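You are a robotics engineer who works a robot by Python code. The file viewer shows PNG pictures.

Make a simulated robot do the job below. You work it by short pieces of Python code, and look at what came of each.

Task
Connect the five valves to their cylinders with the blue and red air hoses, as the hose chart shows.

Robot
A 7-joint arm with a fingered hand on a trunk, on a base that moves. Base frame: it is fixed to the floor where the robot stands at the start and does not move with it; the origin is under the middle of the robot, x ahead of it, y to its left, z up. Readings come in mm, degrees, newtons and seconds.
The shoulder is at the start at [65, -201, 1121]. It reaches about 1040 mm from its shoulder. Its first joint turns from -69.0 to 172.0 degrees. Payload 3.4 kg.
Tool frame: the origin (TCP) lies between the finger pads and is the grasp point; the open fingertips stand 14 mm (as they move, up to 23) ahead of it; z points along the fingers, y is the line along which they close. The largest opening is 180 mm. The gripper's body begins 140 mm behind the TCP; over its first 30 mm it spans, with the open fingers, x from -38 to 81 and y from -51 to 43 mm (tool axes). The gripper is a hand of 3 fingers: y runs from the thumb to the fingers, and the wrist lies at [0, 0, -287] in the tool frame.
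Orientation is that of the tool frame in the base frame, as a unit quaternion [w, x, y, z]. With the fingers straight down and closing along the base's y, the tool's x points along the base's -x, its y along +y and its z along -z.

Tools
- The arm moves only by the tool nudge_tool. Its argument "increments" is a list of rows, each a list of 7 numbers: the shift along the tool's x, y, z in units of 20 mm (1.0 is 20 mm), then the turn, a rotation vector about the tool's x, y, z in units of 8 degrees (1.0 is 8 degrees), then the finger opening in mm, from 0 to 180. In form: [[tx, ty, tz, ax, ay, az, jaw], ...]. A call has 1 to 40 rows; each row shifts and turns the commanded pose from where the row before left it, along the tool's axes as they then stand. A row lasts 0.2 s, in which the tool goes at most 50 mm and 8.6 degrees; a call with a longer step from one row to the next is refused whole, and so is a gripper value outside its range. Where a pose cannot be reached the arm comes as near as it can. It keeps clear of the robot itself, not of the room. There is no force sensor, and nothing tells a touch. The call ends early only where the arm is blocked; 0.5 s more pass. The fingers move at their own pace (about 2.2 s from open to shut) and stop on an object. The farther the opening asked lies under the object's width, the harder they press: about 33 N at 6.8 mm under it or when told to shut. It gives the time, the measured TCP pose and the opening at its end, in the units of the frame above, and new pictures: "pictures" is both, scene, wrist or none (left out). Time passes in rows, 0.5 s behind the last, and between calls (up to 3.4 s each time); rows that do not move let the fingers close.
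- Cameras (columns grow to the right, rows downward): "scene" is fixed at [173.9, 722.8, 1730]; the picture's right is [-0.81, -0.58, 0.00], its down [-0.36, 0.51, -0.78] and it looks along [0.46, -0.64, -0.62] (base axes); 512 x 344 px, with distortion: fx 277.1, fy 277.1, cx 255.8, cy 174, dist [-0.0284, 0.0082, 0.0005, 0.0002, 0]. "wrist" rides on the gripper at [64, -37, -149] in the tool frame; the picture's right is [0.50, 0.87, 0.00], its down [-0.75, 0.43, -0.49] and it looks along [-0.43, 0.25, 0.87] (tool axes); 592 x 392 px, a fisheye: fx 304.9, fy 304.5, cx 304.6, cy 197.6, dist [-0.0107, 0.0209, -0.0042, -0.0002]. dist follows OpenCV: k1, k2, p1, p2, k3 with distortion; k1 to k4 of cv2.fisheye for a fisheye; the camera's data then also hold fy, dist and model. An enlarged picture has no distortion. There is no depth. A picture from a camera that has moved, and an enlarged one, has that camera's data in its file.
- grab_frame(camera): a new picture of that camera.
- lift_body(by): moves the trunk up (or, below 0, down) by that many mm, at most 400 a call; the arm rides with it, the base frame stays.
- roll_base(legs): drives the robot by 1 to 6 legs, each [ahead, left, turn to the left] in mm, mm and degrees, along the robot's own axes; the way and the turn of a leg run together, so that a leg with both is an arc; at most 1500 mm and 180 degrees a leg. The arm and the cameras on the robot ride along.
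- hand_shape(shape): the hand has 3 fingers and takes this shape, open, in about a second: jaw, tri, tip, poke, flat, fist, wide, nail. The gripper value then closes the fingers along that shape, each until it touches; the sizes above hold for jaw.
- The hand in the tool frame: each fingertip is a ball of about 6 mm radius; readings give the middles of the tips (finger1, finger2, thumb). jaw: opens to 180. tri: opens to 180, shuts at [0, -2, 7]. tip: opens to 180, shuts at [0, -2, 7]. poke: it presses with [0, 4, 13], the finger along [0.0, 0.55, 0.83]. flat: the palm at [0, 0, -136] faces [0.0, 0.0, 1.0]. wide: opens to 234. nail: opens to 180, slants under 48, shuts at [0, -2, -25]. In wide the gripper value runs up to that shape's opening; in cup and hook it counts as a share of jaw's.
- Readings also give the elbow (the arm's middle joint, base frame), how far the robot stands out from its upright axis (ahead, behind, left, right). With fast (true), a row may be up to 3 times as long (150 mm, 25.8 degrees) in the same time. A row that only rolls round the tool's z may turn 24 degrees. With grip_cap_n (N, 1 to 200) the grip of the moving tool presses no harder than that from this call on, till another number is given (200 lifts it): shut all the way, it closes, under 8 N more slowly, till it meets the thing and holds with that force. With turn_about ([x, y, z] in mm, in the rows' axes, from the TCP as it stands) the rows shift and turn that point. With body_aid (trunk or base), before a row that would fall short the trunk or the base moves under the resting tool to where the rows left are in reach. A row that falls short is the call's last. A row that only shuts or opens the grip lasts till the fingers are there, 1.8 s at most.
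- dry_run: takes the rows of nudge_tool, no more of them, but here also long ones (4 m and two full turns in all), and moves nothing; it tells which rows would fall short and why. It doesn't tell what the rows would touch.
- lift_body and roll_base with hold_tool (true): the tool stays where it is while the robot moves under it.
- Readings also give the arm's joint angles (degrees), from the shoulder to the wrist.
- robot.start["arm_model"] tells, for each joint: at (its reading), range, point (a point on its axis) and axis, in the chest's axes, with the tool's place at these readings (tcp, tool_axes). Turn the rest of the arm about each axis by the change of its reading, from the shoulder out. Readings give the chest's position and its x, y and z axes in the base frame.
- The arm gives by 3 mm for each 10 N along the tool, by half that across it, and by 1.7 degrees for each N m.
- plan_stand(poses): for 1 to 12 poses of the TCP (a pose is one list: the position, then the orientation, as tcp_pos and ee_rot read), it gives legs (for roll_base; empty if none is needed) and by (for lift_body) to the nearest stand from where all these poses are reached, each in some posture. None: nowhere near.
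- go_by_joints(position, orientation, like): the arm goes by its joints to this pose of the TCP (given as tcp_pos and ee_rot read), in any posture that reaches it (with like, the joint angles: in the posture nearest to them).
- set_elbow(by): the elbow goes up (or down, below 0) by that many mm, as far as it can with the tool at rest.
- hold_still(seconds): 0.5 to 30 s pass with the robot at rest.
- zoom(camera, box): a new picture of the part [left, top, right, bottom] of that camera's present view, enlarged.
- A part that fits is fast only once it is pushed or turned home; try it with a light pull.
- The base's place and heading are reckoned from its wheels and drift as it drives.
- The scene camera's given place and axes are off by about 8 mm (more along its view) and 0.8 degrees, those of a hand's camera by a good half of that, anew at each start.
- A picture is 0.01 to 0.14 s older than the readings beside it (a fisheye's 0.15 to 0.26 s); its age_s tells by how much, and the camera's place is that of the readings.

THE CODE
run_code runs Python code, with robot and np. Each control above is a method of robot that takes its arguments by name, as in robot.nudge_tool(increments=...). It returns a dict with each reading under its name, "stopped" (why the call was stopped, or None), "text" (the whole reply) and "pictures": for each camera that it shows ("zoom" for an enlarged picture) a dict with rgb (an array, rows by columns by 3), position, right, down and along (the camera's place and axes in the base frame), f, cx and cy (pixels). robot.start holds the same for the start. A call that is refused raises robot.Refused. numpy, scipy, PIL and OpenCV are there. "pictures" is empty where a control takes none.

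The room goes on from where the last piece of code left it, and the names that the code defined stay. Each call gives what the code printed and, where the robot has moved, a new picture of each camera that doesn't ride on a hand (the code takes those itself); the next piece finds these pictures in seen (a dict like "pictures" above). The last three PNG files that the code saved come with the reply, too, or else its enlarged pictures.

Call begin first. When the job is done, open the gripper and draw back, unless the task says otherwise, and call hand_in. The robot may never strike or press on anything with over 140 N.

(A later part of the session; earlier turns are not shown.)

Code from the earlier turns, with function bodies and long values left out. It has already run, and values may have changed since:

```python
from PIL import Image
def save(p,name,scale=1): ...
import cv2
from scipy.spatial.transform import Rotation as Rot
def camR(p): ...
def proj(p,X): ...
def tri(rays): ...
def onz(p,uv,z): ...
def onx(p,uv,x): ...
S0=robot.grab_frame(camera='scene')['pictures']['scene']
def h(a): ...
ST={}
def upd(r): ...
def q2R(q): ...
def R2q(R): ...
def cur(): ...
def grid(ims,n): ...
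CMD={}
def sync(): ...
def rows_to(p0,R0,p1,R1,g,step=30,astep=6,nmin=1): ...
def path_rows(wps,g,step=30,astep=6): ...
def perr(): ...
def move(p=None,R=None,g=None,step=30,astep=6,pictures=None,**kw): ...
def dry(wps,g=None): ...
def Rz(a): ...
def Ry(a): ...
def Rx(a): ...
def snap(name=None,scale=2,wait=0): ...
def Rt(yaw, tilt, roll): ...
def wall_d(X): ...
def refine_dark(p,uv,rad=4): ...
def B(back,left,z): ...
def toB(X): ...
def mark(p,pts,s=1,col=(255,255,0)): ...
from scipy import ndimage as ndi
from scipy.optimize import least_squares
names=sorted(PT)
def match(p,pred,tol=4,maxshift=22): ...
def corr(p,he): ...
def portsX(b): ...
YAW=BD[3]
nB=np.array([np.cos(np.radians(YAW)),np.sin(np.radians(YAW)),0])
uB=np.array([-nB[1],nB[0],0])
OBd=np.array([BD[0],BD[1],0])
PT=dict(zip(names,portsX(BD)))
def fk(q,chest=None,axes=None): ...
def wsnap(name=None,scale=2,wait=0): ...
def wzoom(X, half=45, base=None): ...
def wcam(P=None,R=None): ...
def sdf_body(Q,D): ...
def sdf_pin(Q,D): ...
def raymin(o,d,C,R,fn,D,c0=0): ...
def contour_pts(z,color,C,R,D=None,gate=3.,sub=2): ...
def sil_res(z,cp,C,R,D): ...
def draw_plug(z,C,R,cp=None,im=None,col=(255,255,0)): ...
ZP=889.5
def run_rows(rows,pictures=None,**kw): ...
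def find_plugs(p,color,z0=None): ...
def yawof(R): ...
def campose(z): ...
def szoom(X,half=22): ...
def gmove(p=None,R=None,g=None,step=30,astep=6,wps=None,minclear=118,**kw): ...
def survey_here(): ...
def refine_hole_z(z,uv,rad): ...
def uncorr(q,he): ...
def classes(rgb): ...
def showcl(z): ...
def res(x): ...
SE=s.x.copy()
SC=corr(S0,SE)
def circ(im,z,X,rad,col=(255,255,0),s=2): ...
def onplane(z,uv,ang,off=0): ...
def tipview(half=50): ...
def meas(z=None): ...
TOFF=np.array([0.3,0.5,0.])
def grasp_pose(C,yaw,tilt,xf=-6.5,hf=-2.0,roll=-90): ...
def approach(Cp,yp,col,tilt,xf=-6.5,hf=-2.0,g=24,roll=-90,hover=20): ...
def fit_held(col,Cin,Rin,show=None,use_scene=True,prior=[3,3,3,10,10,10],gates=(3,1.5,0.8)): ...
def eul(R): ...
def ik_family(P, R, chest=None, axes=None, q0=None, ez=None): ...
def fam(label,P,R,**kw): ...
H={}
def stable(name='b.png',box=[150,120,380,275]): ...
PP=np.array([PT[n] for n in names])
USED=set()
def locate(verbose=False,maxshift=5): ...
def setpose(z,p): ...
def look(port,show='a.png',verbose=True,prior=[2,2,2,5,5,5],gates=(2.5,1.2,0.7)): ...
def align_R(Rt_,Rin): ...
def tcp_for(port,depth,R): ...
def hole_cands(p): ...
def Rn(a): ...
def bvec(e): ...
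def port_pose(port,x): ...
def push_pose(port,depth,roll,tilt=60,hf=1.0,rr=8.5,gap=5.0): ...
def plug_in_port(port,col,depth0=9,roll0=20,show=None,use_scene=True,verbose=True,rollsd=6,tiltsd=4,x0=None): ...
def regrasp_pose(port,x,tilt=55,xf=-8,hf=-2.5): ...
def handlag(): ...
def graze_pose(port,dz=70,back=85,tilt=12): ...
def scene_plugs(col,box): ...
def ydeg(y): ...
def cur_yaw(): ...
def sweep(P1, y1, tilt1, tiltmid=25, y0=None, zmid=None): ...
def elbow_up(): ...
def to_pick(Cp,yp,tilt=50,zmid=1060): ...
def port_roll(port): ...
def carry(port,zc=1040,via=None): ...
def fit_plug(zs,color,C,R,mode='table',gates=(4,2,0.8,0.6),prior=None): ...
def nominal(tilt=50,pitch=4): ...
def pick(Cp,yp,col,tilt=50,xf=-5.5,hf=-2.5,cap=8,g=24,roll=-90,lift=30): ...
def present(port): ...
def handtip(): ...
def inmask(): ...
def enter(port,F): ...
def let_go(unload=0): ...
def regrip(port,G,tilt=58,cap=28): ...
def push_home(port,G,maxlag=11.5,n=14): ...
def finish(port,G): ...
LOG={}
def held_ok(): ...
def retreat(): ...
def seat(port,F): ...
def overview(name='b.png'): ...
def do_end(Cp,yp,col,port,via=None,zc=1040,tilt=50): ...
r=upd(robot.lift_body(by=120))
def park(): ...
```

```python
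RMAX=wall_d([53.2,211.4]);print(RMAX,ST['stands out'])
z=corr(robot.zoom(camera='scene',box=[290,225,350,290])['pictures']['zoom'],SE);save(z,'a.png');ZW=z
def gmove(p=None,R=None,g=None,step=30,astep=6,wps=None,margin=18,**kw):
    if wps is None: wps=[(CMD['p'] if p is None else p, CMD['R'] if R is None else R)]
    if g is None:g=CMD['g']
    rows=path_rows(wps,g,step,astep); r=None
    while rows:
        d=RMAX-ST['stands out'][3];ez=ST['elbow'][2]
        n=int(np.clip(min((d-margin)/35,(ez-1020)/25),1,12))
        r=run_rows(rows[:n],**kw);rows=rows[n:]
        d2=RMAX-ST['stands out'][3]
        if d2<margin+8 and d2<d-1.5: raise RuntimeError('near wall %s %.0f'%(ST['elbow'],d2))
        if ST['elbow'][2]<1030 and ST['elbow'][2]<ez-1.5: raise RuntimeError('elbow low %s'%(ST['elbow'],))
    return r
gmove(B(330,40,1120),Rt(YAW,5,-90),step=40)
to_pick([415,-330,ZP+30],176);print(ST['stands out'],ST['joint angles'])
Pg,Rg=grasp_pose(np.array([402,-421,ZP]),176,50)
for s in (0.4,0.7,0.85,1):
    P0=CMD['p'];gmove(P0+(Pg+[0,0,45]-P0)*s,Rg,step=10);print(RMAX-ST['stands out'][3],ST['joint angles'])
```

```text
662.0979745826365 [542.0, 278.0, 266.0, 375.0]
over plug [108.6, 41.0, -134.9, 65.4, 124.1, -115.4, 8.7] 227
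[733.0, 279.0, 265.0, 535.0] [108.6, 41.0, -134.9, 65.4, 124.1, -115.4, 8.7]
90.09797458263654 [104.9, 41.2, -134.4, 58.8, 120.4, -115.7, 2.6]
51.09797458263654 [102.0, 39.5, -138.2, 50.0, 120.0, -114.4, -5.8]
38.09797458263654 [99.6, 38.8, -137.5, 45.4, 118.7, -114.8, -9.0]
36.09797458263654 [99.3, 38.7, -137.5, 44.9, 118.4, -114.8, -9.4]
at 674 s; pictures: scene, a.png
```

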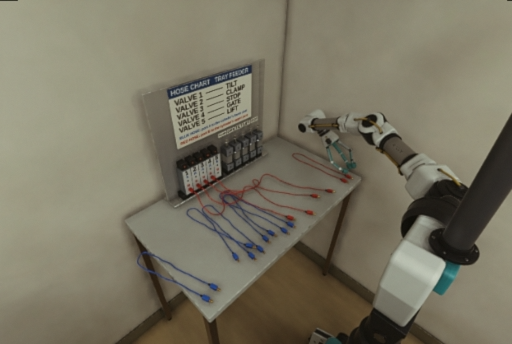

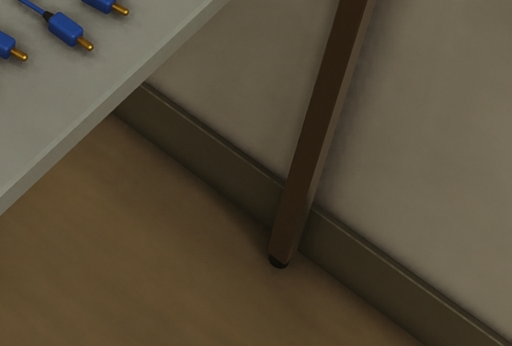

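```python
print([round(wall_d(onz(ZW,u,0))) for u in((125,122),(230,205),(420,344))])
F=pick([402,-421,ZP],176,'red');im1=np.array(Image.open('a.png'));assert held_ok()
gmove(CMD['p']+[15,25,45],step=15);gmove(CMD['p']+[25,45,30],Rt(176,42,-90),step=15)
def rest(port,via=None,zc=1040):
    carry(port,zc,via)
    if not held_ok(): overview();raise RuntimeError('lost')
    F=present(port);G=seat(port,F);retreat()
    a=np.hstack([im1[:,600:1184],F['ims'][1][:,150:700],G['ims'][0],G['ims'][1][:,150:700]]);Image.fromarray(cv2.resize(a,None,fx=0.6,fy=0.6,interpolation=cv2.INTER_AREA)).save('a.png')
rest('5B',zc=1060);park();overview()
```

```text
[23, 31, 29]
plug [ 403.57 -423.62  889.5 ] 172.8 0.08 [(107, 47)]
closed [ 0.3  -1.95  1.02] 11.9 [[10.7, 3.6, 6.8], [-9.8, 3.5, 6.7], [0.0, -7.0, 4.6]]
held 10.8 [[10.7, 5.5, 7.1], [-10.5, 4.4, 7.8], [0.2, -7.8, 5.9]] [ 0.68  1.22 15.44] [170.89   5.8    0.23] 0.23 [(67, 14)]
carried [109.1, 33.6, -126.7, 115.4, 33.4, -61.6, -73.3] 10.7 [[10.7, 5.5, 7.1], [-9.6, 4.8, 7.7], [-0.4, -8.0, 5.1]]
holes ['1A', '2A', '3A', '5A', '5B', 'CLAMPl'] [ 0.48 -0.83  0.02  0.03  0.14 -0.08] 0.02664639981819625
tip in/left/up [-14.87   2.21   1.09] ang left/up [ 0.88 -1.25] Cin [ 0.03  1.43 17.15] 0.2 [(42, 10), (7, 20)] holes 6
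holes ['1A', '2A', '3A', '5A', 'CLAMPl'] [ 0.2  -0.23  0.18 -0.01  0.07 -0.07] 0.03606771718211048
tip in/left/up [-5.8  -0.35 -0.78] ang left/up [ 0.8  -0.96] Cin [-0.    1.73 17.07] 0.23 [(42, 10), (9, 20)] holes 5
mouth [-2.18  0.21  0.02] 3
  hand [-1.71 -0.01 -0.4 ] lag -1.7 chg 635
  hand [-0.14 -0.01 -0.5 ] lag -2.4 chg 601
  hand [ 2.58 -0.22  0.21] lag -1.8 chg 800
  hand [ 3.39 -0.5   0.56] lag -3.2 chg 1328
  hand [4.66 0.03 0.25] lag -4.1 chg 2029
  hand [ 5.82  0.36 -0.16] lag -5.2 chg 3175
5B depth 6.2 roll 16 pitch -4.8 yaw -5.0 rms 0.21 [51, 5] holes 5
5B depth 5.3 roll 16 pitch 2.7 yaw -0.3 rms 0.32 [138, 26] holes 5
regrip 10.4 [[10.2, 4.9, 6.6], [-10.3, 4.3, 7.3], [-0.7, -3.2, 3.8]]
5B depth 5.8 roll 12 pitch -2.8 yaw -0.1 rms 0.19 [32, 4] holes 5
  depth 6.4 pitch -2.4 yaw -1.5 | hand 6.3 lag 1.7 [36, 6] 5
  depth 6.2 pitch -1.2 yaw -1.9 | hand 7.0 lag 3.2 [34, 5] 5
  depth 8.0 pitch -4.6 yaw -3.5 | hand 8.2 lag 4.1 [38, 3] 5
  depth 8.1 pitch -0.6 yaw -1.7 | hand 9.0 lag 4.8 [39, 2] 5
  depth 8.5 pitch -0.1 yaw -1.9 | hand 9.4 lag 6.0 [42, 8] 4
  depth 9.5 pitch -2.3 yaw -3.5 | hand 10.0 lag 6.9 [42, 12] 4
  depth 11.9 pitch -0.2 yaw -2.0 | hand 12.9 lag 5.5 [36, 4] 5
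  depth 13.5 pitch -4.6 yaw -4.7 | hand 14.1 lag 5.7 [35, 8] 5
  depth 13.0 pitch -1.4 yaw -3.0 | hand 14.4 lag 7.0 [43, 8] 5
pull: hand gave 1.1, lag 2.1
5B depth 12.1 roll 13 pitch 3.1 yaw 1.5 rms 0.27 [109, 38] holes 5
at 751 s; pictures: scene, a.png, b.png
```

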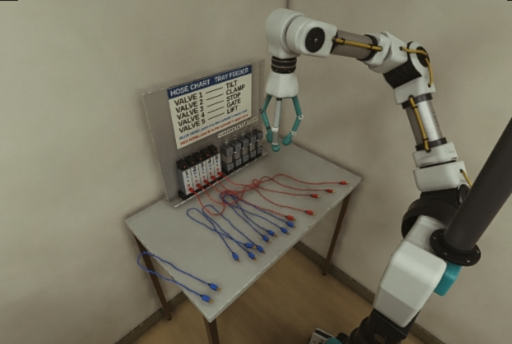

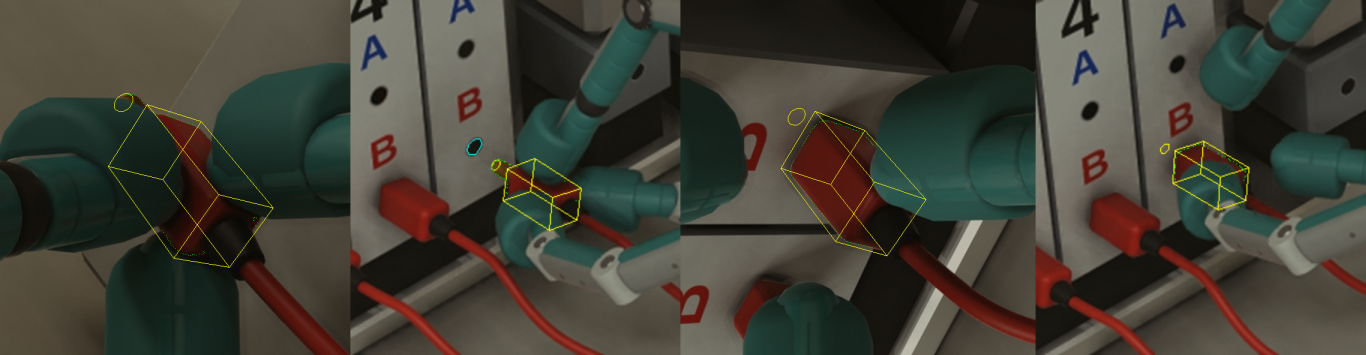

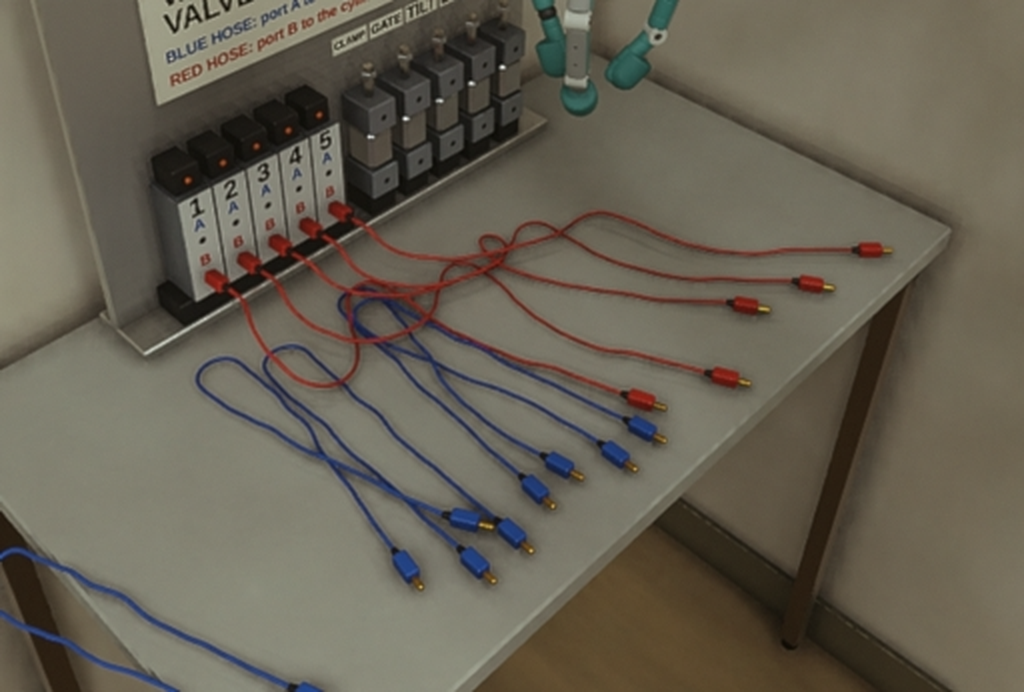

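```python
for c,y in scene_plugs('blue',[185,205,310,310]): print(c,round(y))
for c,y in scene_plugs('red',[275,160,365,225]): print(c,round(y))
for C,y in (([553,406,ZP],188),([547,449,ZP],188),([567,269,ZP],160)):
    P,R=grasp_pose(np.array(C),y,50);fam(C,P,R,q0=[110,-10,-95,50,150,-100,70])
    print(robot.plan_stand(poses=[[*map(float,P),*R2q(R)]])['text'])
```

```text
[479.9   22.26 889.5 ] -179
[484.84  64.07 889.5 ] 171
[520.35 104.92 889.5 ] -178
[523.11 140.78 889.5 ] 167
[513.13 192.18 889.5 ] 170
[521.97 234.96 889.5 ] 169
[566.32 271.72 889.5 ] 160
[551.76 405.41 889.5 ] -171
[545.66 448.84 889.5 ] -170
[ 400.69 -358.61  889.5 ] -138
[ 432.72 -264.15  889.5 ] -154
[ 475.58 -191.27  889.5 ] -155
[446.38 -83.36 889.5 ] -159
[499.34  -8.13 889.5 ] -165
[553, 406, 889.5] []
legs: [[300.0, 75.0, 0.0]]
by: 0.0
[547, 449, 889.5] []
legs: [[150.0, 300.0, 0.0]]
by: 0.0
[567, 269, 889.5] []
legs: [[150.0, 0.0, 0.0]]
by: -100.0
at 751 s; pictures: scene, 1425_zoom.png, 1426_zoom.png
```

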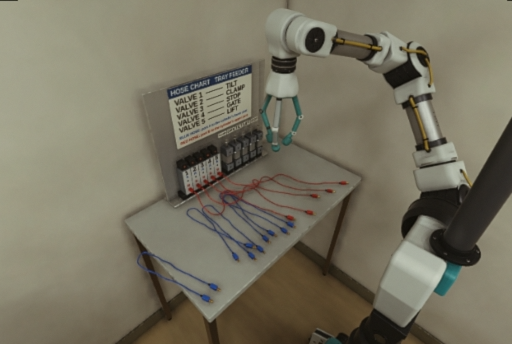

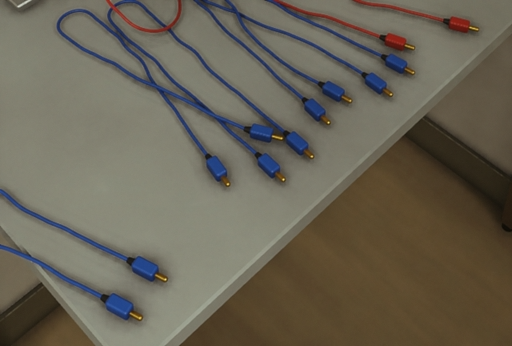

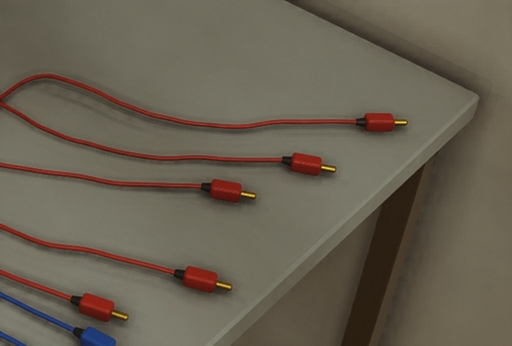

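```python
r=upd(robot.lift_body(by=-260));sync();print(r['tcp_pos'],r['chest position'],r['chest axes'][2],r['stands out'],r['trunk travel left (down, up)'])
for C,y in (([553,406,ZP],188),([547,449,ZP],188),([567,269,ZP],160)):
  for t in (50,44):
    P,R=grasp_pose(np.array(C),y,t);fam((C[:2],t),P,R,q0=[110,-10,-95,50,150,-100,70])
```

```text
[505.5, 134.6, 1070.3] [166.9, 191.8, 986.2] [0.3766, -0.0652, 0.9241] [535.0, 277.0, 266.0, 402.0] [-90.0, 452.0]
([553, 406], 50) []
([553, 406], 44) []
([547, 449], 50) []
([547, 449], 44) []
([567, 269], 50) [(-95, 468, 1099, -104, 82), (-85, 460, 1065, -106, 89), (-75, 459, 1029, -110, 95), (-65, 465, 993, -114, 101)]
([567, 269], 44) [(-105, 476, 1149, -98, 77), (-95, 460, 1116, -100, 83), (-85, 452, 1080, -103, 90), (-75, 452, 1041, -108, 96), (-65, 459, 1002, -113, 102)]
at 755 s; pictures: scene
```

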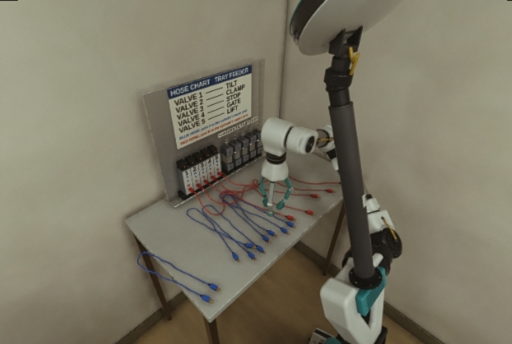

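```python
r=upd(robot.lift_body(by=140));sync();print(r['tcp_pos'],r['chest position'],r['chest axes'][2],r['stands out'])
def chest_at(x,y,hd,off=(47.5,0,1123),pitch=8.7):
    A=Rz(hd)@Ry(pitch);return np.array([x,y,0])+Rz(hd)@np.array(off),A.T
def best(P,R,q0,**kw):
    F=ik_family(P,R,q0=q0,**kw)
    if not F: return None
    m=max(min(q[1]+23,115-abs(q[5]),q[3]-2,147-abs(q[2])+8) for q,e in F)
    return round(m),int(max(wall_d(e) for q,e in F)),int(min(wall_d(e) for q,e in F))
for x,y,hd in ((53,211,15),(140,240,-9),(140,240,10),(180,250,0),(120,270,10)):
    c,A=chest_at(x,y,hd);out=[]
    for C,yy in (([553,406,ZP],188),([547,449,ZP],188),([567,269,ZP],160),([482,22,ZP],180)):
        out.append(best(*grasp_pose(np.array(C),yy,50),[110,-10,-95,50,150,-100,70],chest=c,axes=A))
    for k in ('1A','TILTl','STOPl'):
        out.append(best(*grasp_pose(PT[k]-nB*45,YAW,50),[120,30,-110,100,50,-60,-70],chest=c,axes=A))
    print((x,y,hd),out)
```

```text
[505.4, 134.2, 1209.2] [98.7, 202.6, 1124.0] [0.1503, -0.0278, 0.9883] [535.0, 278.0, 266.0, 394.0]
(53, 211, 15) [(1, 733, 721), None, (26, 497, 448), (14, 351, 287), (37, 462, 378), (60, 158, 156), (89, 168, 135)]
(140, 240, -9) [None, None, (26, 490, 445), (20, 423, 285), (40, 533, 377), (56, 181, 153), (64, 142, 133)]
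(140, 240, 10) [(17, 683, 647), (15, 723, 689), (33, 474, 420), (17, 326, 266), (31, 468, 369), (71, 174, 161), (94, 190, 151)]
(180, 250, 0) [(16, 688, 645), (11, 727, 688), (35, 457, 417), (20, 360, 263), (34, 451, 369), (57, 157, 157), (80, 156, 147)]
(120, 270, 10) [(15, 688, 653), (14, 729, 695), (30, 483, 433), (13, 339, 289), (34, 459, 374), (73, 199, 188), (91, 203, 179)]
at 757 s; pictures: scene
```

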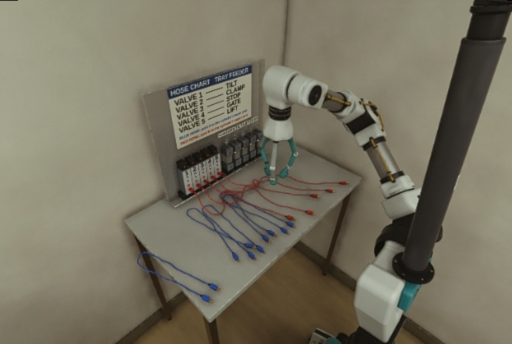

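```python
def clearance():
    pts=fk(ST['joint angles'])[2]
    return min(wall_d(ST['elbow'])-92,wall_d(pts[5])-78,wall_d(ST['tcp_pos'])-62)
def gmove(p=None,R=None,g=None,step=30,astep=6,wps=None,margin=15,**kw):
    if wps is None: wps=[(CMD['p'] if p is None else p, CMD['R'] if R is None else R)]
    if g is None:g=CMD['g']
    rows=path_rows(wps,g,step,astep); r=None
    while rows:
        d=clearance();ez=ST['elbow'][2]
        n=int(np.clip(min((d-margin)/35,(ez-1020)/25),1,12))
        r=run_rows(rows[:n],**kw);rows=rows[n:]
        d2=clearance()
        if d2<margin+8 and d2<d-1.5: raise RuntimeError('near wall %s %.0f'%(ST['elbow'],d2))
        if ST['elbow'][2]<1030 and ST['elbow'][2]<ez-1.5: raise RuntimeError('elbow low %s'%(ST['elbow'],))
    return r
def register():
    global PP,PT,YAW,nB,uB,OBd,SE,SC
    V=[]
    for l,t,rl in ((70,55,-90),(-60,55,-110),(-170,55,-110),(-60,40,-60)):
        gmove(B(140,l,1050),Rt(YAW,t,rl),g=60);V.append(wsnap(wait=0.6))
    free=[i for i,n in enumerate(names) if n not in USED]
    Ms=[{free[i]:u for i,u in match(p,proj(p,PP[free]),tol=4,maxshift=16).items()} for p in V];print([len(m) for m in Ms])
    c0=PP.mean(0)
    def T(x,X): return (X-c0)@Rz(x[3]).T+c0+x[:3]
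    def res(x):
        out=[]
        for k,(p,m) in enumerate(zip(V,Ms)):
            d=x[4+6*k:10+6*k];idx=list(m)
            if len(idx)>1: out.append(((proj(corr(p,d),T(x,PP[idx]))-np.array([m[i] for i in idx]))/0.15).ravel())
            out.append(d/np.array([.6,.6,.6,.08,.08,.08]))
        return np.concatenate(out)
    s=least_squares(res,np.zeros(4+6*len(V)),loss='soft_l1');x=s.x;print('shift',x[:4],np.sqrt(np.mean(s.fun**2)))
    pos=T(x,SC['position']);Rc=Rz(x[3])@camR(SC);R0=camR(S0)
    SE=np.r_[R0.T@(pos-S0['position']),np.degrees(Rot.from_matrix(R0.T@Rc).as_rotvec())];SC=corr(S0,SE)
    PP=T(x,PP);PT=dict(zip(names,PP));YAW+=x[3];nB=Rz(YAW)[:,0];uB=Rz(YAW)[:,1];OBd=PT['5B']*[1,1,0]
    return x[:4]
r=upd(robot.roll_base(legs=[[57,69,0],[0,0,19]]));sync();print(r['stopped'],r['robot x, y, heading'],r['tcp_pos'],r['stands out'])
gmove(B(260,100,1100),Rt(YAW,25,-90));register();print(YAW,ST['joint angles'],clearance())
```

```text
None [115.0, 267.0, 10.3] [580.5, 312.5, 1209.8] [535.0, 289.0, 270.0, 425.0]
Traceback (most recent call last):
  File "code79", line 39, in <module>
    gmove(B(260,100,1100),Rt(YAW,25,-90));register();print(YAW,ST['joint angles'],clearance())
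                                          ~~~~~~~~^^
  File "code79", line 21, in register
    gmove(B(140,l,1050),Rt(YAW,t,rl),g=60);V.append(wsnap(wait=0.6))
    ~~~~~^^^^^^^^^^^^^^^^^^^^^^^^^^^^^^^^^
  File "code79", line 12, in gmove
    r=run_rows(rows[:n],**kw);rows=rows[n:]
  File "code26", line 12, in run_rows
    e=perr(); sync(); raise RuntimeError('stopped: '+str(e)+r['text'])
                      ^^^^^^^^^^^^^^^^^^^^^^^^^^^^^^^^^^^^^^^^^^^^^^^^
RuntimeError: stopped: (array([-42.3 ,  50.64,  23.3 ]), array([0.05, 9.58, 0.07]))clock: 765.2
tcp_pos: [722.7, 130.1, 1073.3]
ee_rot: [0.242, -0.602, 0.698, -0.302]
grip_width: 59.9
shape: jaw
fingertips: [[31.9, 17.9, 7.4], [-31.0, 17.9, 6.4], [0.0, -36.4, 7.2]]
joint angles: [96.3, 54.0, -63.5, 143.9, 61.8, -116.9, -87.5]
elbow: [512.4, -163.1, 1126.4]
out of reach, approached as far as the arm can: row 4 (row 4: joint 4, 6 at its end (1 is at the shoulder); short by 17.0 mm and 4.0 degrees)
joints allow a turn about the tool's z of: [260.0, -80.0]
trunk travel left (down, up): [-230.0, 312.0]
robot x, y, heading: [116.9, 268.2, 10.1]
stands out: [612.0, 286.0, 268.0, 573.0]
chest position: [165.7, 276.4, 1124.3]
chest axes: [[0.9736, 0.1696, -0.1525], [-0.1717, 0.9852, -0.0003], [0.1502, 0.0265, 0.9883]]
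at 765 s; pictures: scene
```

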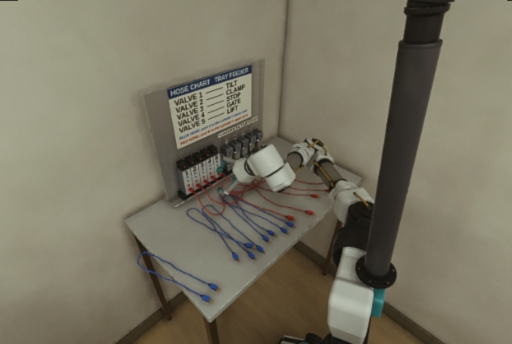

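```python
import inspect
def elbow_up(by=120):
    if ST['joint angles'][2]>-135:
        upd(robot.set_elbow(by=by))
def register(views=((70,38,-90),(-50,38,-110),(-170,38,-110),(-60,30,-60))):
    global PP,PT,YAW,nB,uB,OBd,SE,SC
    V=[]
    for l,t,rl in views:
        gmove(B(105,l,1040),Rt(YAW,t,rl),g=50);V.append(wsnap(wait=0.6))
    free=[i for i,n in enumerate(names) if n not in USED]
    Ms=[{free[i]:u for i,u in match(p,proj(p,PP[free]),tol=4,maxshift=16).items()} for p in V];print([len(m) for m in Ms])
    c0=PP.mean(0)
    def T(x,X): return (X-c0)@Rz(x[3]).T+c0+x[:3]
    def res(x):
        out=[]
        for k,(p,m) in enumerate(zip(V,Ms)):
            d=x[4+6*k:10+6*k];idx=list(m)
            if len(idx)>1: out.append(((proj(corr(p,d),T(x,PP[idx]))-np.array([m[i] for i in idx]))/0.15).ravel())
            out.append(d/np.array([.6,.6,.6,.08,.08,.08]))
        return np.concatenate(out)
    s=least_squares(res,np.zeros(4+6*len(V)),loss='soft_l1');x=s.x;print('shift',x[:4],np.sqrt(np.mean(s.fun**2)))
    pos=T(x,SC['position']);Rc=Rz(x[3])@camR(SC);R0=camR(S0)
    SE=np.r_[R0.T@(pos-S0['position']),np.degrees(Rot.from_matrix(R0.T@Rc).as_rotvec())];SC=corr(S0,SE)
    PP=T(x,PP);PT=dict(zip(names,PP));YAW+=x[3];nB=Rz(YAW)[:,0];uB=Rz(YAW)[:,1];OBd=PT['5B']*[1,1,0]
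    return x[:4]
gmove(B(140,90,1070),Rt(YAW,35,-90));elbow_up(200);print(ST['joint angles'],ST['elbow'])
register();print(YAW,ST['joint angles'],clearance())
```

```text
[163.0, 51.1, -138.5, 130.7, 86.1, -70.5, -90.8] [395.2, -180.6, 1341.2]
[3, 4, 6, 8]
shift [ 1.85  5.   -0.36  0.4 ] 0.5034727275918613
-8.857782137920587 [144.7, 77.9, -116.2, 124.3, 80.9, -87.0, -86.6] 142.4044879504132
at 782 s; pictures: scene
```

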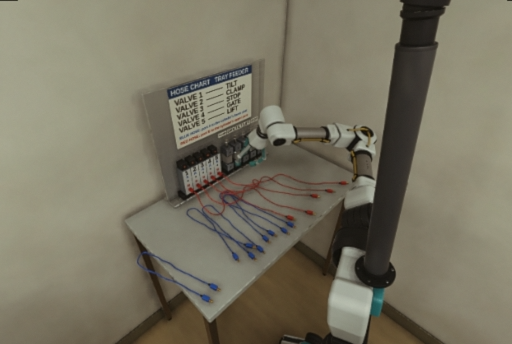

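```python
def locate(verbose=False,maxshift=5):
    p=wsnap();pred=proj(p,PP);vis=[i for i in range(len(names)) if names[i] not in USED and 8<pred[i,0]<584 and 8<pred[i,1]<384 and (PP[i]-p['position'])@p['along']>30]
    Cn=hole_cands(p);m={}
    if len(Cn) and vis:
        D=np.linalg.norm(pred[vis][:,None]-Cn[None],axis=2)
        m={vis[i]:Cn[D[i].argmin()] for i in range(len(vis)) if D[i].min()<maxshift}
    dt=camR(p).T@(p['tcp']-campose(p)[0])*0.4   # the TCP reading is a second opinion
    if len(m)<1:
        q=corr(p,np.r_[dt,0,0,0]);q['nh']=0;q['d']=np.r_[dt,0,0,0];return q
    idx=list(m);U=np.array([m[i] for i in idx])
    f=lambda x: np.r_[((proj(corr(p,x),PP[idx]).reshape(-1,2)-U)/0.15).ravel(),(x-np.r_[dt,0,0,0])/np.array([.7,.7,.7,.1,.1,.1])]
    s=least_squares(f,np.zeros(6),loss='soft_l1');q=corr(p,s.x);q['nh']=len(m);q['d']=s.x
    if verbose: print('holes',[names[i] for i in idx],round(np.sqrt(np.mean(s.fun[:-6]**2))*.15,2))
    return q
def carry(port,zc=1040,via=None):
    y0=ydeg(H['yaw']);P0=CMD['p'].copy();b=toB(PT[port])
    gmove(P0+Rz(y0)@[-15,0,70],Rt(y0,35,-90),step=20,astep=5)
    if via is not None:
        for v in via: gmove(v,step=25)
    for P,R in sweep(B(115,b[1],max(b[2]+50,1010)),YAW+360,38,28,y0=y0,zmid=zc):
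        if wall_d(ST['elbow'])<200 or ST['elbow'][2]<1180: elbow_up()
        gmove(P,R,step=25,astep=6)
    print('carried',ST['joint angles'],ST['fingertips'])
def retreat():
    b=toB(CMD['p']);gmove(CMD['p']+bvec([-35,0,40]),step=15);gmove(B(130,b[1],max(b[2]+70,1070)),Rt(YAW,30,-90))
def park():
    gmove(wps=[(B(260,100,1150),Rt(YAW,5,-90)),(B(360,80,1330),Rt(YAW,0,-90))],step=40,astep=8)
gmove(B(150,100,1090),Rt(YAW,25,-90),g=24)
pl=scene_plugs('blue',[185,265,240,310]);print(pl)
Cp,yp=min(pl,key=lambda a:a[0][1])
do_end(Cp,yp,'blue','1A',zc=1070);park();overview()
```

```text
[(array([550.23, 408.19, 889.5 ]), -169.48397823674233), (array([544.01, 451.51, 889.5 ]), -169.82727655239387)]
over plug [117.5, 5.3, -109.2, 71.3, 157.0, -105.0, 62.6] 668
plug [552.88 407.56 889.5 ] -171.4 0.05 [(70, 43)]
closed [-0.94  0.15  1.38] 12.4 [[12.0, 5.4, 6.2], [-9.9, 3.8, 6.8], [-0.1, -6.6, 6.0]]
held 11.2 [[11.9, 5.4, 6.8], [-9.9, 3.8, 6.8], [-0.3, -7.2, 6.1]] [ 0.84  2.76 14.89] [-172.8     4.04   -0.14] 0.25 [(49, 10)]
carried [138.0, 48.6, -119.8, 127.2, 72.6, -78.5, -82.7] [[12.0, 6.0, 6.4], [-10.2, 3.6, 6.4], [0.3, -6.4, 6.1]]
holes ['2A', '3A'] 0.05
tip in/left/up [-11.46 -16.58  -4.27] ang left/up [-4.94 -5.18] Cin [-0.01  2.06 15.11] 0.37 [(44, 22), (4, 15)] holes 2
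Traceback (most recent call last):
  File "code81", line 32, in <module>
    do_end(Cp,yp,'blue','1A',zc=1070);park();overview()
    ~~~~~~^^^^^^^^^^^^^^^^^^^^^^^^^^^
  File "code71", line 21, in do_end
    F=present(port);G=seat(port,F);retreat()
                      ~~~~^^^^^^^^
  File "code71", line 8, in seat
    if F['n'][1][1]<8 or np.hypot(*F['eb'][1:])>6: raise RuntimeError('poor view of the pin')
                                                   ^^^^^^^^^^^^^^^^^^^^^^^^^^^^^^^^^^^^^^^^^^
RuntimeError: poor view of the pin
at 822 s; pictures: scene, a.png
```

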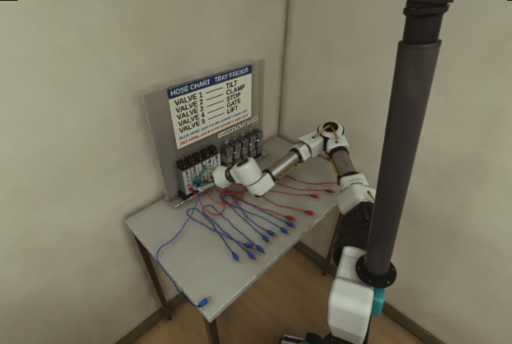

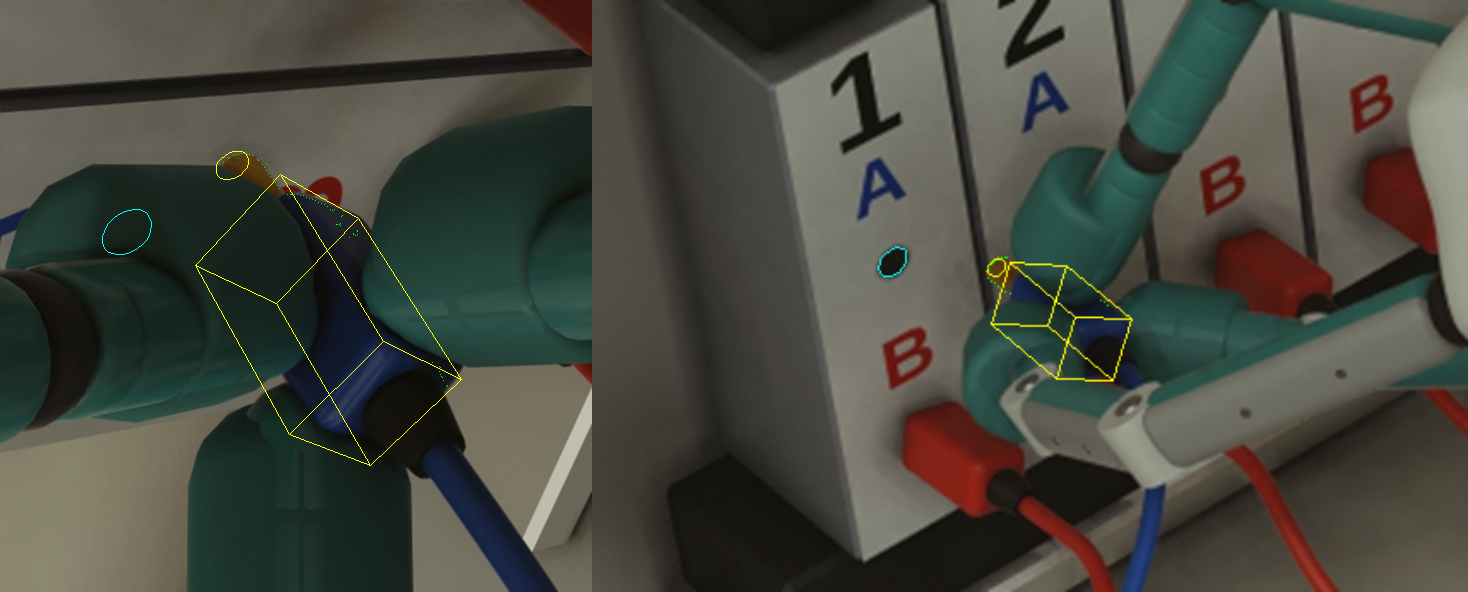

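```python
print(perr(),ST['joint angles']);print(ST['text'])
z=robot.zoom(camera='scene',box=[130,190,270,320])['pictures']['zoom'];save(z,'b.png',1.5)
```

```text
(array([  0.67, -15.99,  -3.2 ]), array([ 0.21,  0.25, -0.4 ])) [125.2, 60.9, -124.1, 129.7, 32.5, -63.6, -63.5]
clock: 821.5
tcp_pos: [868.8, 139.6, 995.9]
ee_rot: [0.412, -0.515, 0.713, -0.238]
grip_width: 11.2
shape: jaw
fingertips: [[11.0, 5.7, 6.5], [-9.7, 3.8, 7.7], [0.3, -6.4, 6.1]]
joint angles: [125.2, 60.9, -124.1, 129.7, 32.5, -63.6, -63.5]
elbow: [465.4, -206.4, 1197.1]
trunk travel left (down, up): [-230.0, 312.0]
robot x, y, heading: [116.8, 264.4, 9.9]
stands out: [735.0, 285.0, 268.0, 609.0]
chest position: [167.2, 267.0, 1122.9]
chest axes: [[0.9734, 0.17, -0.1536], [-0.1713, 0.9852, 0.0048], [0.1521, 0.0216, 0.9881]]
at 822 s; pictures: b.png
```

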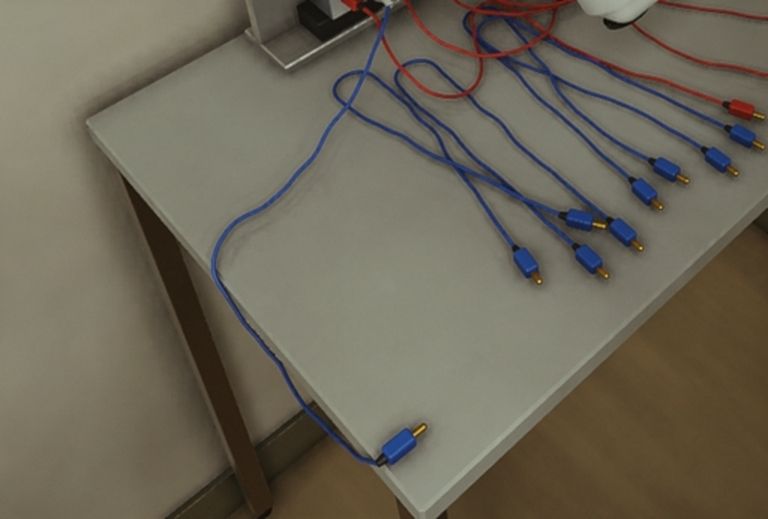

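```python
def present(port,first=True):
    H['lean']=port_roll(port);Ri=Rn(H['lean'])@align_R(Rt(YAW,50,-90),H['Rin']);sync()
    if wall_d(ST['elbow'])<200 or ST['elbow'][2]<1180: elbow_up()
    if first: gmove(tcp_for(port,-50,Ri)+[0,0,12],Ri,step=15);sync()
    gmove(tcp_for(port,-14,Ri),Ri,step=12);upd(robot.hold_still(seconds=0.5))
    F=look(port,prior=[3,3,3,2,4,3],gates=(3.5,2,1.2,0.7));H['Cin'],H['Rin']=F['Cin'],F['Rin'];return F
_to_pick=to_pick
def to_pick(Cp,yp,tilt=50,zmid=1060):
    sync();yp=ydeg(yp);Pg,Rg=grasp_pose(np.array(Cp,float),yp,tilt)
    w=sweep(Pg+Rz(yp)@[-15,0,115],yp,25,zmid=zmid)
    for P,R in w:
        if wall_d(ST['elbow'])<230: elbow_up()
        gmove(P,R,g=24,step=40,astep=8)
    elbow_up();sync()
    r=gmove(Pg+[0,0,50],Rg);sync();print('over plug',r['joint angles'],round(clearance()))
port='1A';F=present(port,first=False)
```

```text
holes ['1A', '2A'] 0.05
tip in/left/up [-14.     0.92   0.27] ang left/up [ 0.17 -0.79] Cin [-0.17  1.96 15.35] 0.29 [(27, 22), (6, 21)] holes 2
at 823 s; pictures: scene, a.png
```

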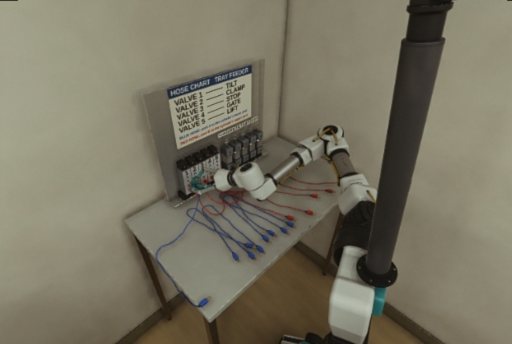

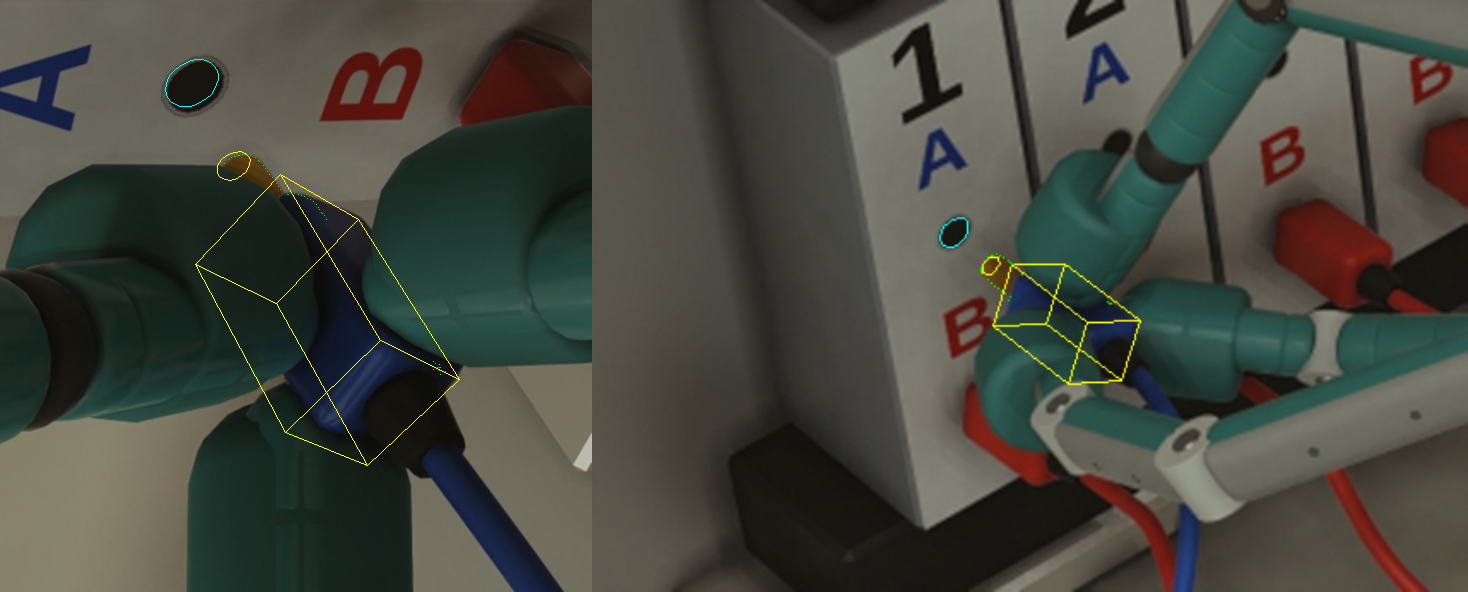

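```python
zw=F['zs'][0];print(zw['rgb'][235,345],zw['rgb'][225,320],zw['rgb'][400,300],zw['rgb'][370,440],zw['rgb'][385,285])
Image.fromarray(np.hstack([showcl(zw)[120:480,160:520],np.clip(zw['rgb'][120:480,160:520]*2.2,0,255).astype(np.uint8)])).save('b.png')
G=seat(port,F);retreat()
```

```text
[36 35 41] [23 26 39] [12 17 18] [16 17 21] [15 18 17]
holes ['2A', '3A'] 0.0
tip in/left/up [-4.99 -0.54 -0.83] ang left/up [ 0.16 -0.83] Cin [ 0.03  1.98 15.01] 0.26 [(23, 23), (7, 20)] holes 2
mouth [-2.23  0.13 -0.32] 4
  hand [ 0.39  0.23 -0.19] lag 0.4 chg 527
  hand [ 1.89 -0.03 -0.11] lag -0.3 chg 1043
  hand [3.14 0.37 2.18] lag -1.2 chg 1544
  hand [ 4.6  -0.14  0.92] lag -2.0 chg 3632
  hand [5.51 0.3  0.43] lag -3.3 chg 4125
  hand [ 7.52 -0.16  0.17] lag -3.4 chg 4156
  hand [ 8.33 -0.08  0.57] lag -4.8 chg 4884
1A depth 6.8 roll 29 pitch -3.6 yaw -0.2 rms 0.29 [36, 4] holes 2
1A depth 6.3 roll 29 pitch -1.8 yaw 1.5 rms 0.29 [129, 24] holes 2
regrip 12.1 [[10.1, 5.1, 7.1], [-10.2, 4.8, 6.8], [0.1, -6.1, 4.9]]
1A depth 6.9 roll 33 pitch -1.9 yaw -2.7 rms 0.39 [32, 4] holes 2
  depth 7.0 pitch -0.4 yaw -0.3 | hand 7.0 lag -0.1 [25, 5] 2
  depth 6.2 pitch -0.6 yaw -2.2 | hand 7.1 lag 2.0 [36, 5] 2
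  depth 6.1 pitch -0.4 yaw -2.5 | hand 7.4 lag 3.9 [45, 6] 2
  depth 5.9 pitch -0.1 yaw -0.6 | hand 7.8 lag 5.7 [44, 6] 2
  depth 7.6 pitch -1.0 yaw -3.4 | hand 8.9 lag 6.1 [33, 6] 2
  depth 7.2 pitch 1.0 yaw 0.1 | hand 9.6 lag 6.9 [50, 7] 2
  depth 7.8 pitch -0.8 yaw 0.7 | hand 10.7 lag 7.3 [50, 9] 2
  depth 8.2 pitch -0.1 yaw 0.0 | hand 11.1 lag 8.4 [46, 8] 2
  depth 12.4 pitch -1.7 yaw -0.8 | hand 14.1 lag 6.9 [29, 9] 2
  depth 12.5 pitch -2.0 yaw -1.1 | hand 14.5 lag 8.0 [45, 9] 2
pull: hand gave 1.4, lag 1.9
1A depth 11.9 roll 34 pitch -0.3 yaw 3.2 rms 0.33 [130, 33] holes 2
at 863 s; pictures: scene, b.png, a.png
```

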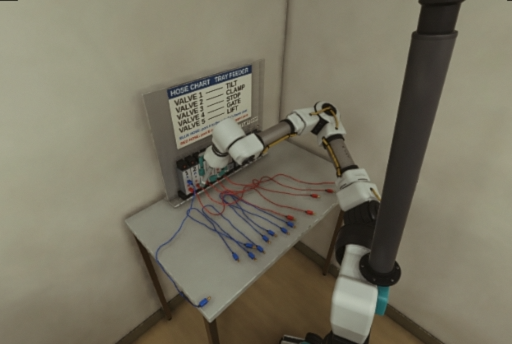

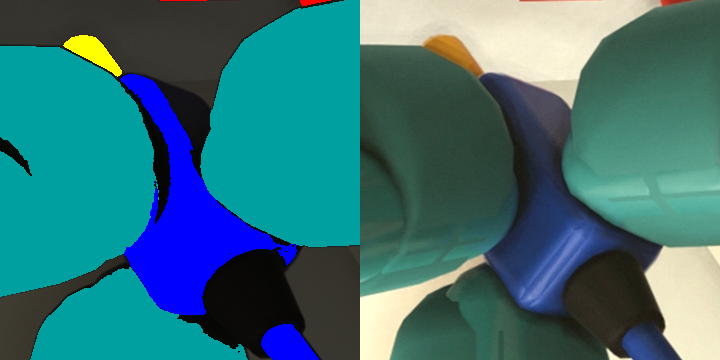

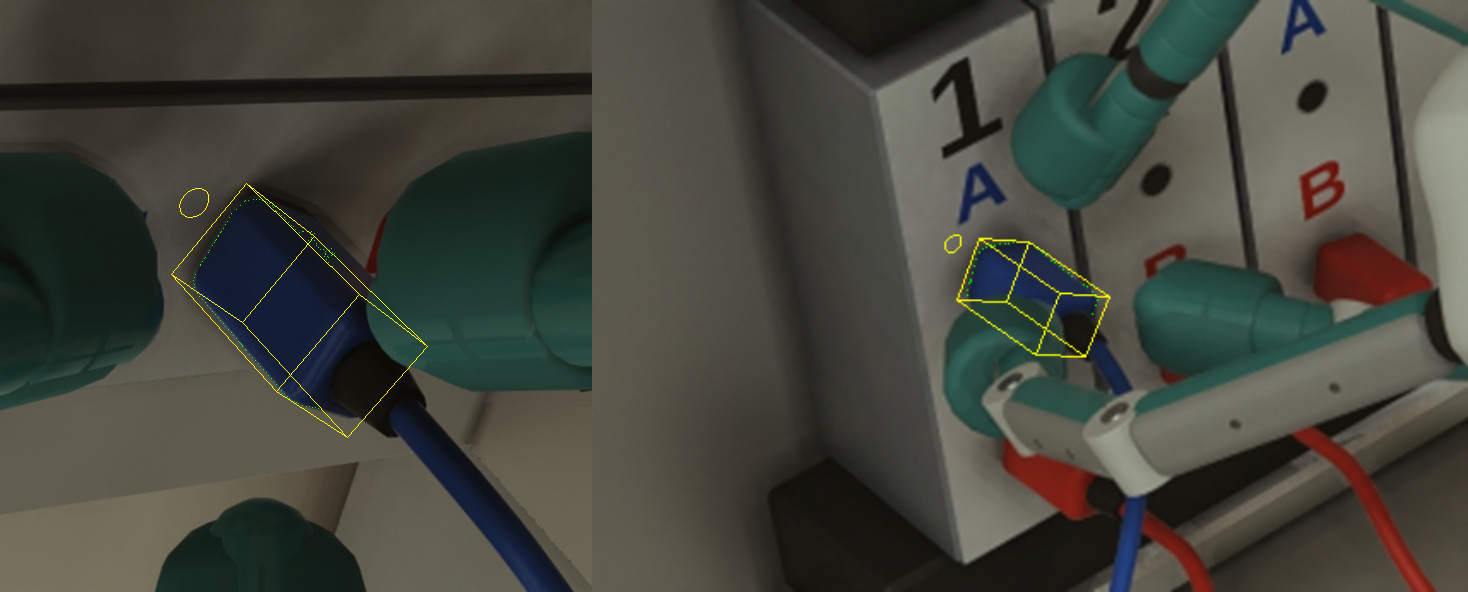

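```python
_classes=classes
def classes(rgb):
    cl=_classes(rgb)
    if rgb.shape[0]==592:
        f=cv2.GaussianBlur(rgb.astype(np.float32),(0,0),1.2);r,g,b=f[...,0],f[...,1],f[...,2];mx=f.max(2)
        weak=((b-g)/(mx+8)>0.065)&(b>r)&~cl['teal']
        cl['blue']=cl['blue']|ndi.binary_erosion(weak,iterations=1)
    return cl
def vpose(C,yaw,roll=180,hf=-0.5):
    R=Rt(yaw,0,roll);return np.array(C)+[0,0,hf]-R@(np.array([0,-3.7,7.])+TOFF),R
def vturn(P,R,**kw):
    # go to (P,R) with the hand upright, turning the way that keeps joint 7 nearer its middle
    a=np.degrees(Rot.from_matrix(CMD['R'].T@R).as_rotvec())[2];j=ST['joint angles'][6]
    if abs(j+a)>150:
        a2=a-360*np.sign(a);P0=CMD['p'].copy();R0=CMD['R'].copy()
        for s in (1/3,2/3): gmove(P0+(P-P0)*s,R0@Rz(a2*s),**kw)
    return gmove(P,R,**kw)
pl=scene_plugs('blue',[180,280,230,320]);print(pl)
Cp,yp=pl[0];sync()
gmove(B(250,280,1050),Rt(YAW,0,-90),g=38,step=40)
Pg,Rg=vpose(Cp,yp);print(dry([(Pg+[0,0,60],Rg),(Pg,Rg)])['text'])
vturn(Pg+[0,0,80],Rg);sync();gmove(Pg+[0,0,25],Rg);upd(robot.hold_still(seconds=0.5));print(ST['joint angles'],ST['robot x, y, heading'])
z=wzoom(Cp,55);C,R,cps,rms,n=fit_plug([z],'blue',Cp,Rz(yp),gates=(6,4,2,0.8));print(C,yawof(R),rms,n);Image.fromarray(draw_plug(z,C,R,cps[0])).save('a.png')
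```

```text
[(array([540.04, 464.82, 889.5 ]), -98.75329188249455)]
every row is in reach
fingertips at the last pose, as now bent (base frame): [[521.0, 445.0, 888.0], [528.0, 489.0, 887.0], [563.0, 461.0, 888.0]]
[125.1, 8.8, -100.2, 114.5, 112.2, -74.9, -60.9] [116.8, 264.4, 9.9]
[541.87 464.72 889.7 ] -101.02810646248986 0.43327410061081745 [(129, 77)]
at 868 s; pictures: scene, a.png
```

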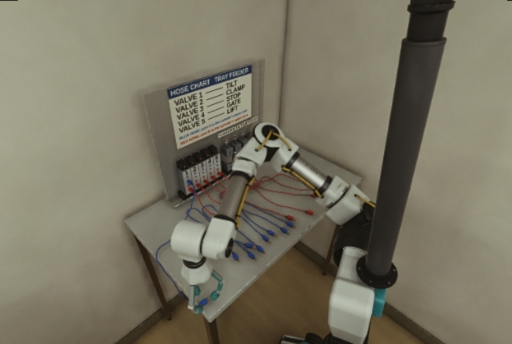

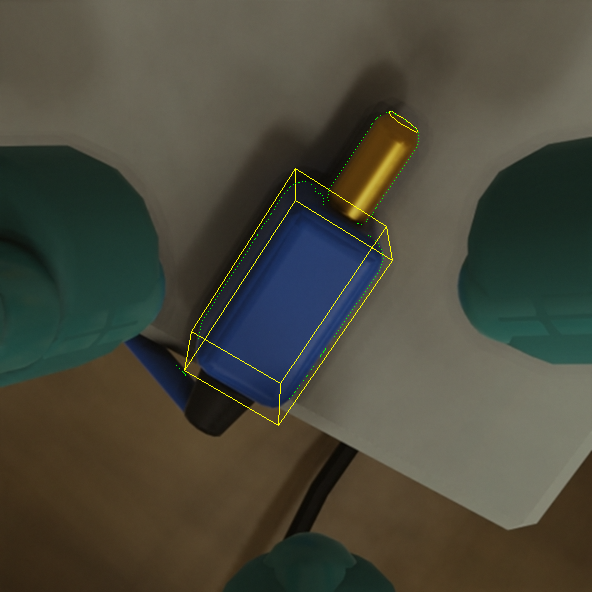

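```python
C2,R2,cps,rms,n=fit_plug([z,szoom(C,14)],'blue',C,R,mode='free',prior=[5,5,5,10,20,10],gates=(3,2,0.8));print(C2,eul(R2),rms,n)
def vgrab(C,yaw,z,roll=180,hf=-0.5,cap=6,g=36):
    Pg,Rg=vpose(C,yaw,roll,hf);off=campose(z)[0]-CMD['p']
    move(Pg-off+[0,0,10],Rg,g=g,step=8);e=meas()[0]-(Pg+[0,0,10]);off=off+0.6*e
    move(Pg-off,Rg,step=4);r=run_rows([[0,0,0,0,0,0,8]]*4,grip_cap_n=cap);print('closed',r['grip_width'],r['fingertips'])
    z1=tipview();r=move(CMD['p']+[0,0,20],step=5);print('lifted',r['grip_width'],r['fingertips']);z2=tipview()
    Image.fromarray(np.hstack([z1['rgb'],z2['rgb']])).save('a.png')
vgrab(np.r_[C2[:2],max(ZP,C2[2])],yawof(R2),z)
```

```text
[541.56 464.91 887.98] [-101.11    0.66   -1.25] 0.22337842053245072 [(121, 78), (100, 26)]
closed 18.7 [[8.4, 6.8, 4.2], [-6.8, 7.4, 5.3], [-0.4, -15.0, 6.7]]
lifted 18.7 [[8.4, 6.8, 4.2], [-6.8, 7.4, 5.3], [-0.4, -15.0, 6.7]]
at 872 s; pictures: scene, a.png
```

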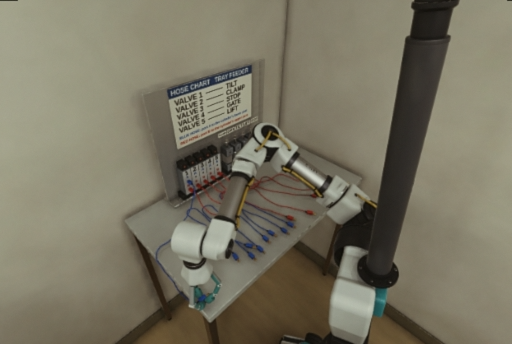

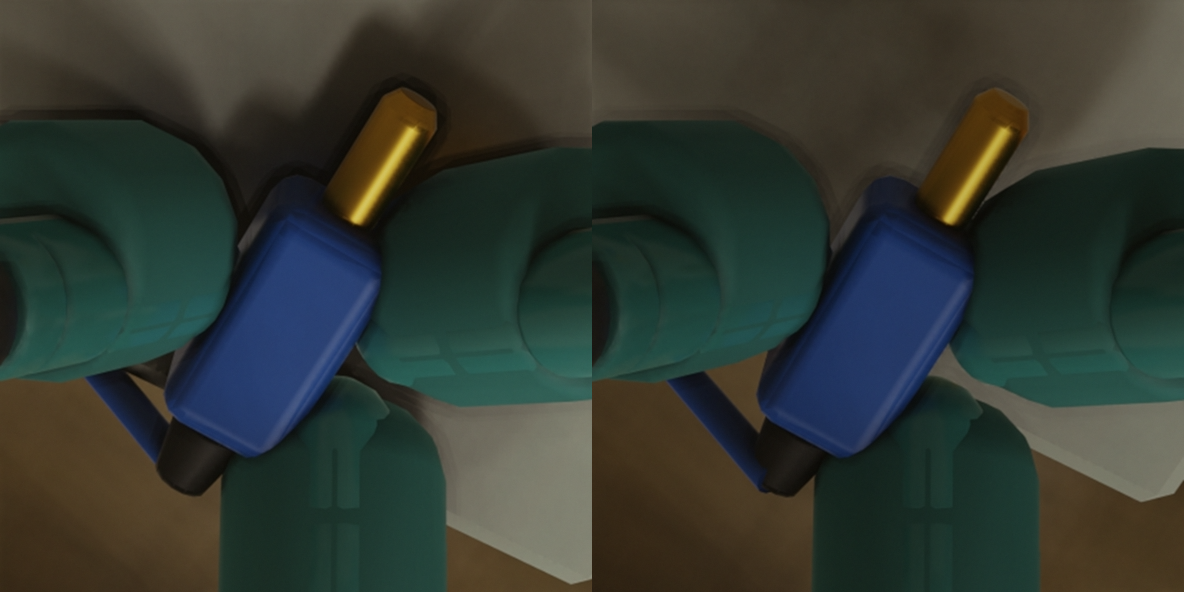

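```python
def vplace(C,yaw,roll=180,up=55,dz=0):
    Pg,Rg=vpose(np.array(C,float),yaw,roll,hf=0);sync()
    gmove(CMD['p']+[0,0,up-20],step=15);gmove(Pg+[0,0,up],Rg,step=15,astep=6);gmove(Pg+[0,0,10],Rg,step=10);off=meas()[0]-CMD['p']
    move(Pg-off+[0,0,dz],Rg,step=3);run_rows([[0,0,0,0,0,0,34]]*3);move(CMD['p']+[0,0,60],step=12)
vplace([555,375,ZP-1],180)
gmove(B(330,200,1080),Rt(YAW,0,-90),g=24);overview()
print(scene_plugs('blue',[185,205,310,310]))
```

```text
[(array([481.44,  24.68, 889.5 ]), -178.20292552688326), (array([485.77,  66.38, 889.5 ]), 171.42721592953055), (array([520.59, 107.56, 889.5 ]), -178.16396311088332), (array([523.58, 143.36, 889.5 ]), 166.65738224781228), (array([513.14, 194.74, 889.5 ]), 170.2511512280935), (array([521.71, 237.55, 889.5 ]), 169.5576595270156), (array([565.9 , 274.59, 889.5 ]), 160.85024168910138), (array([554.47, 375.96, 889.5 ]), 179.58137993289958)]
at 887 s; pictures: scene, b.png
```

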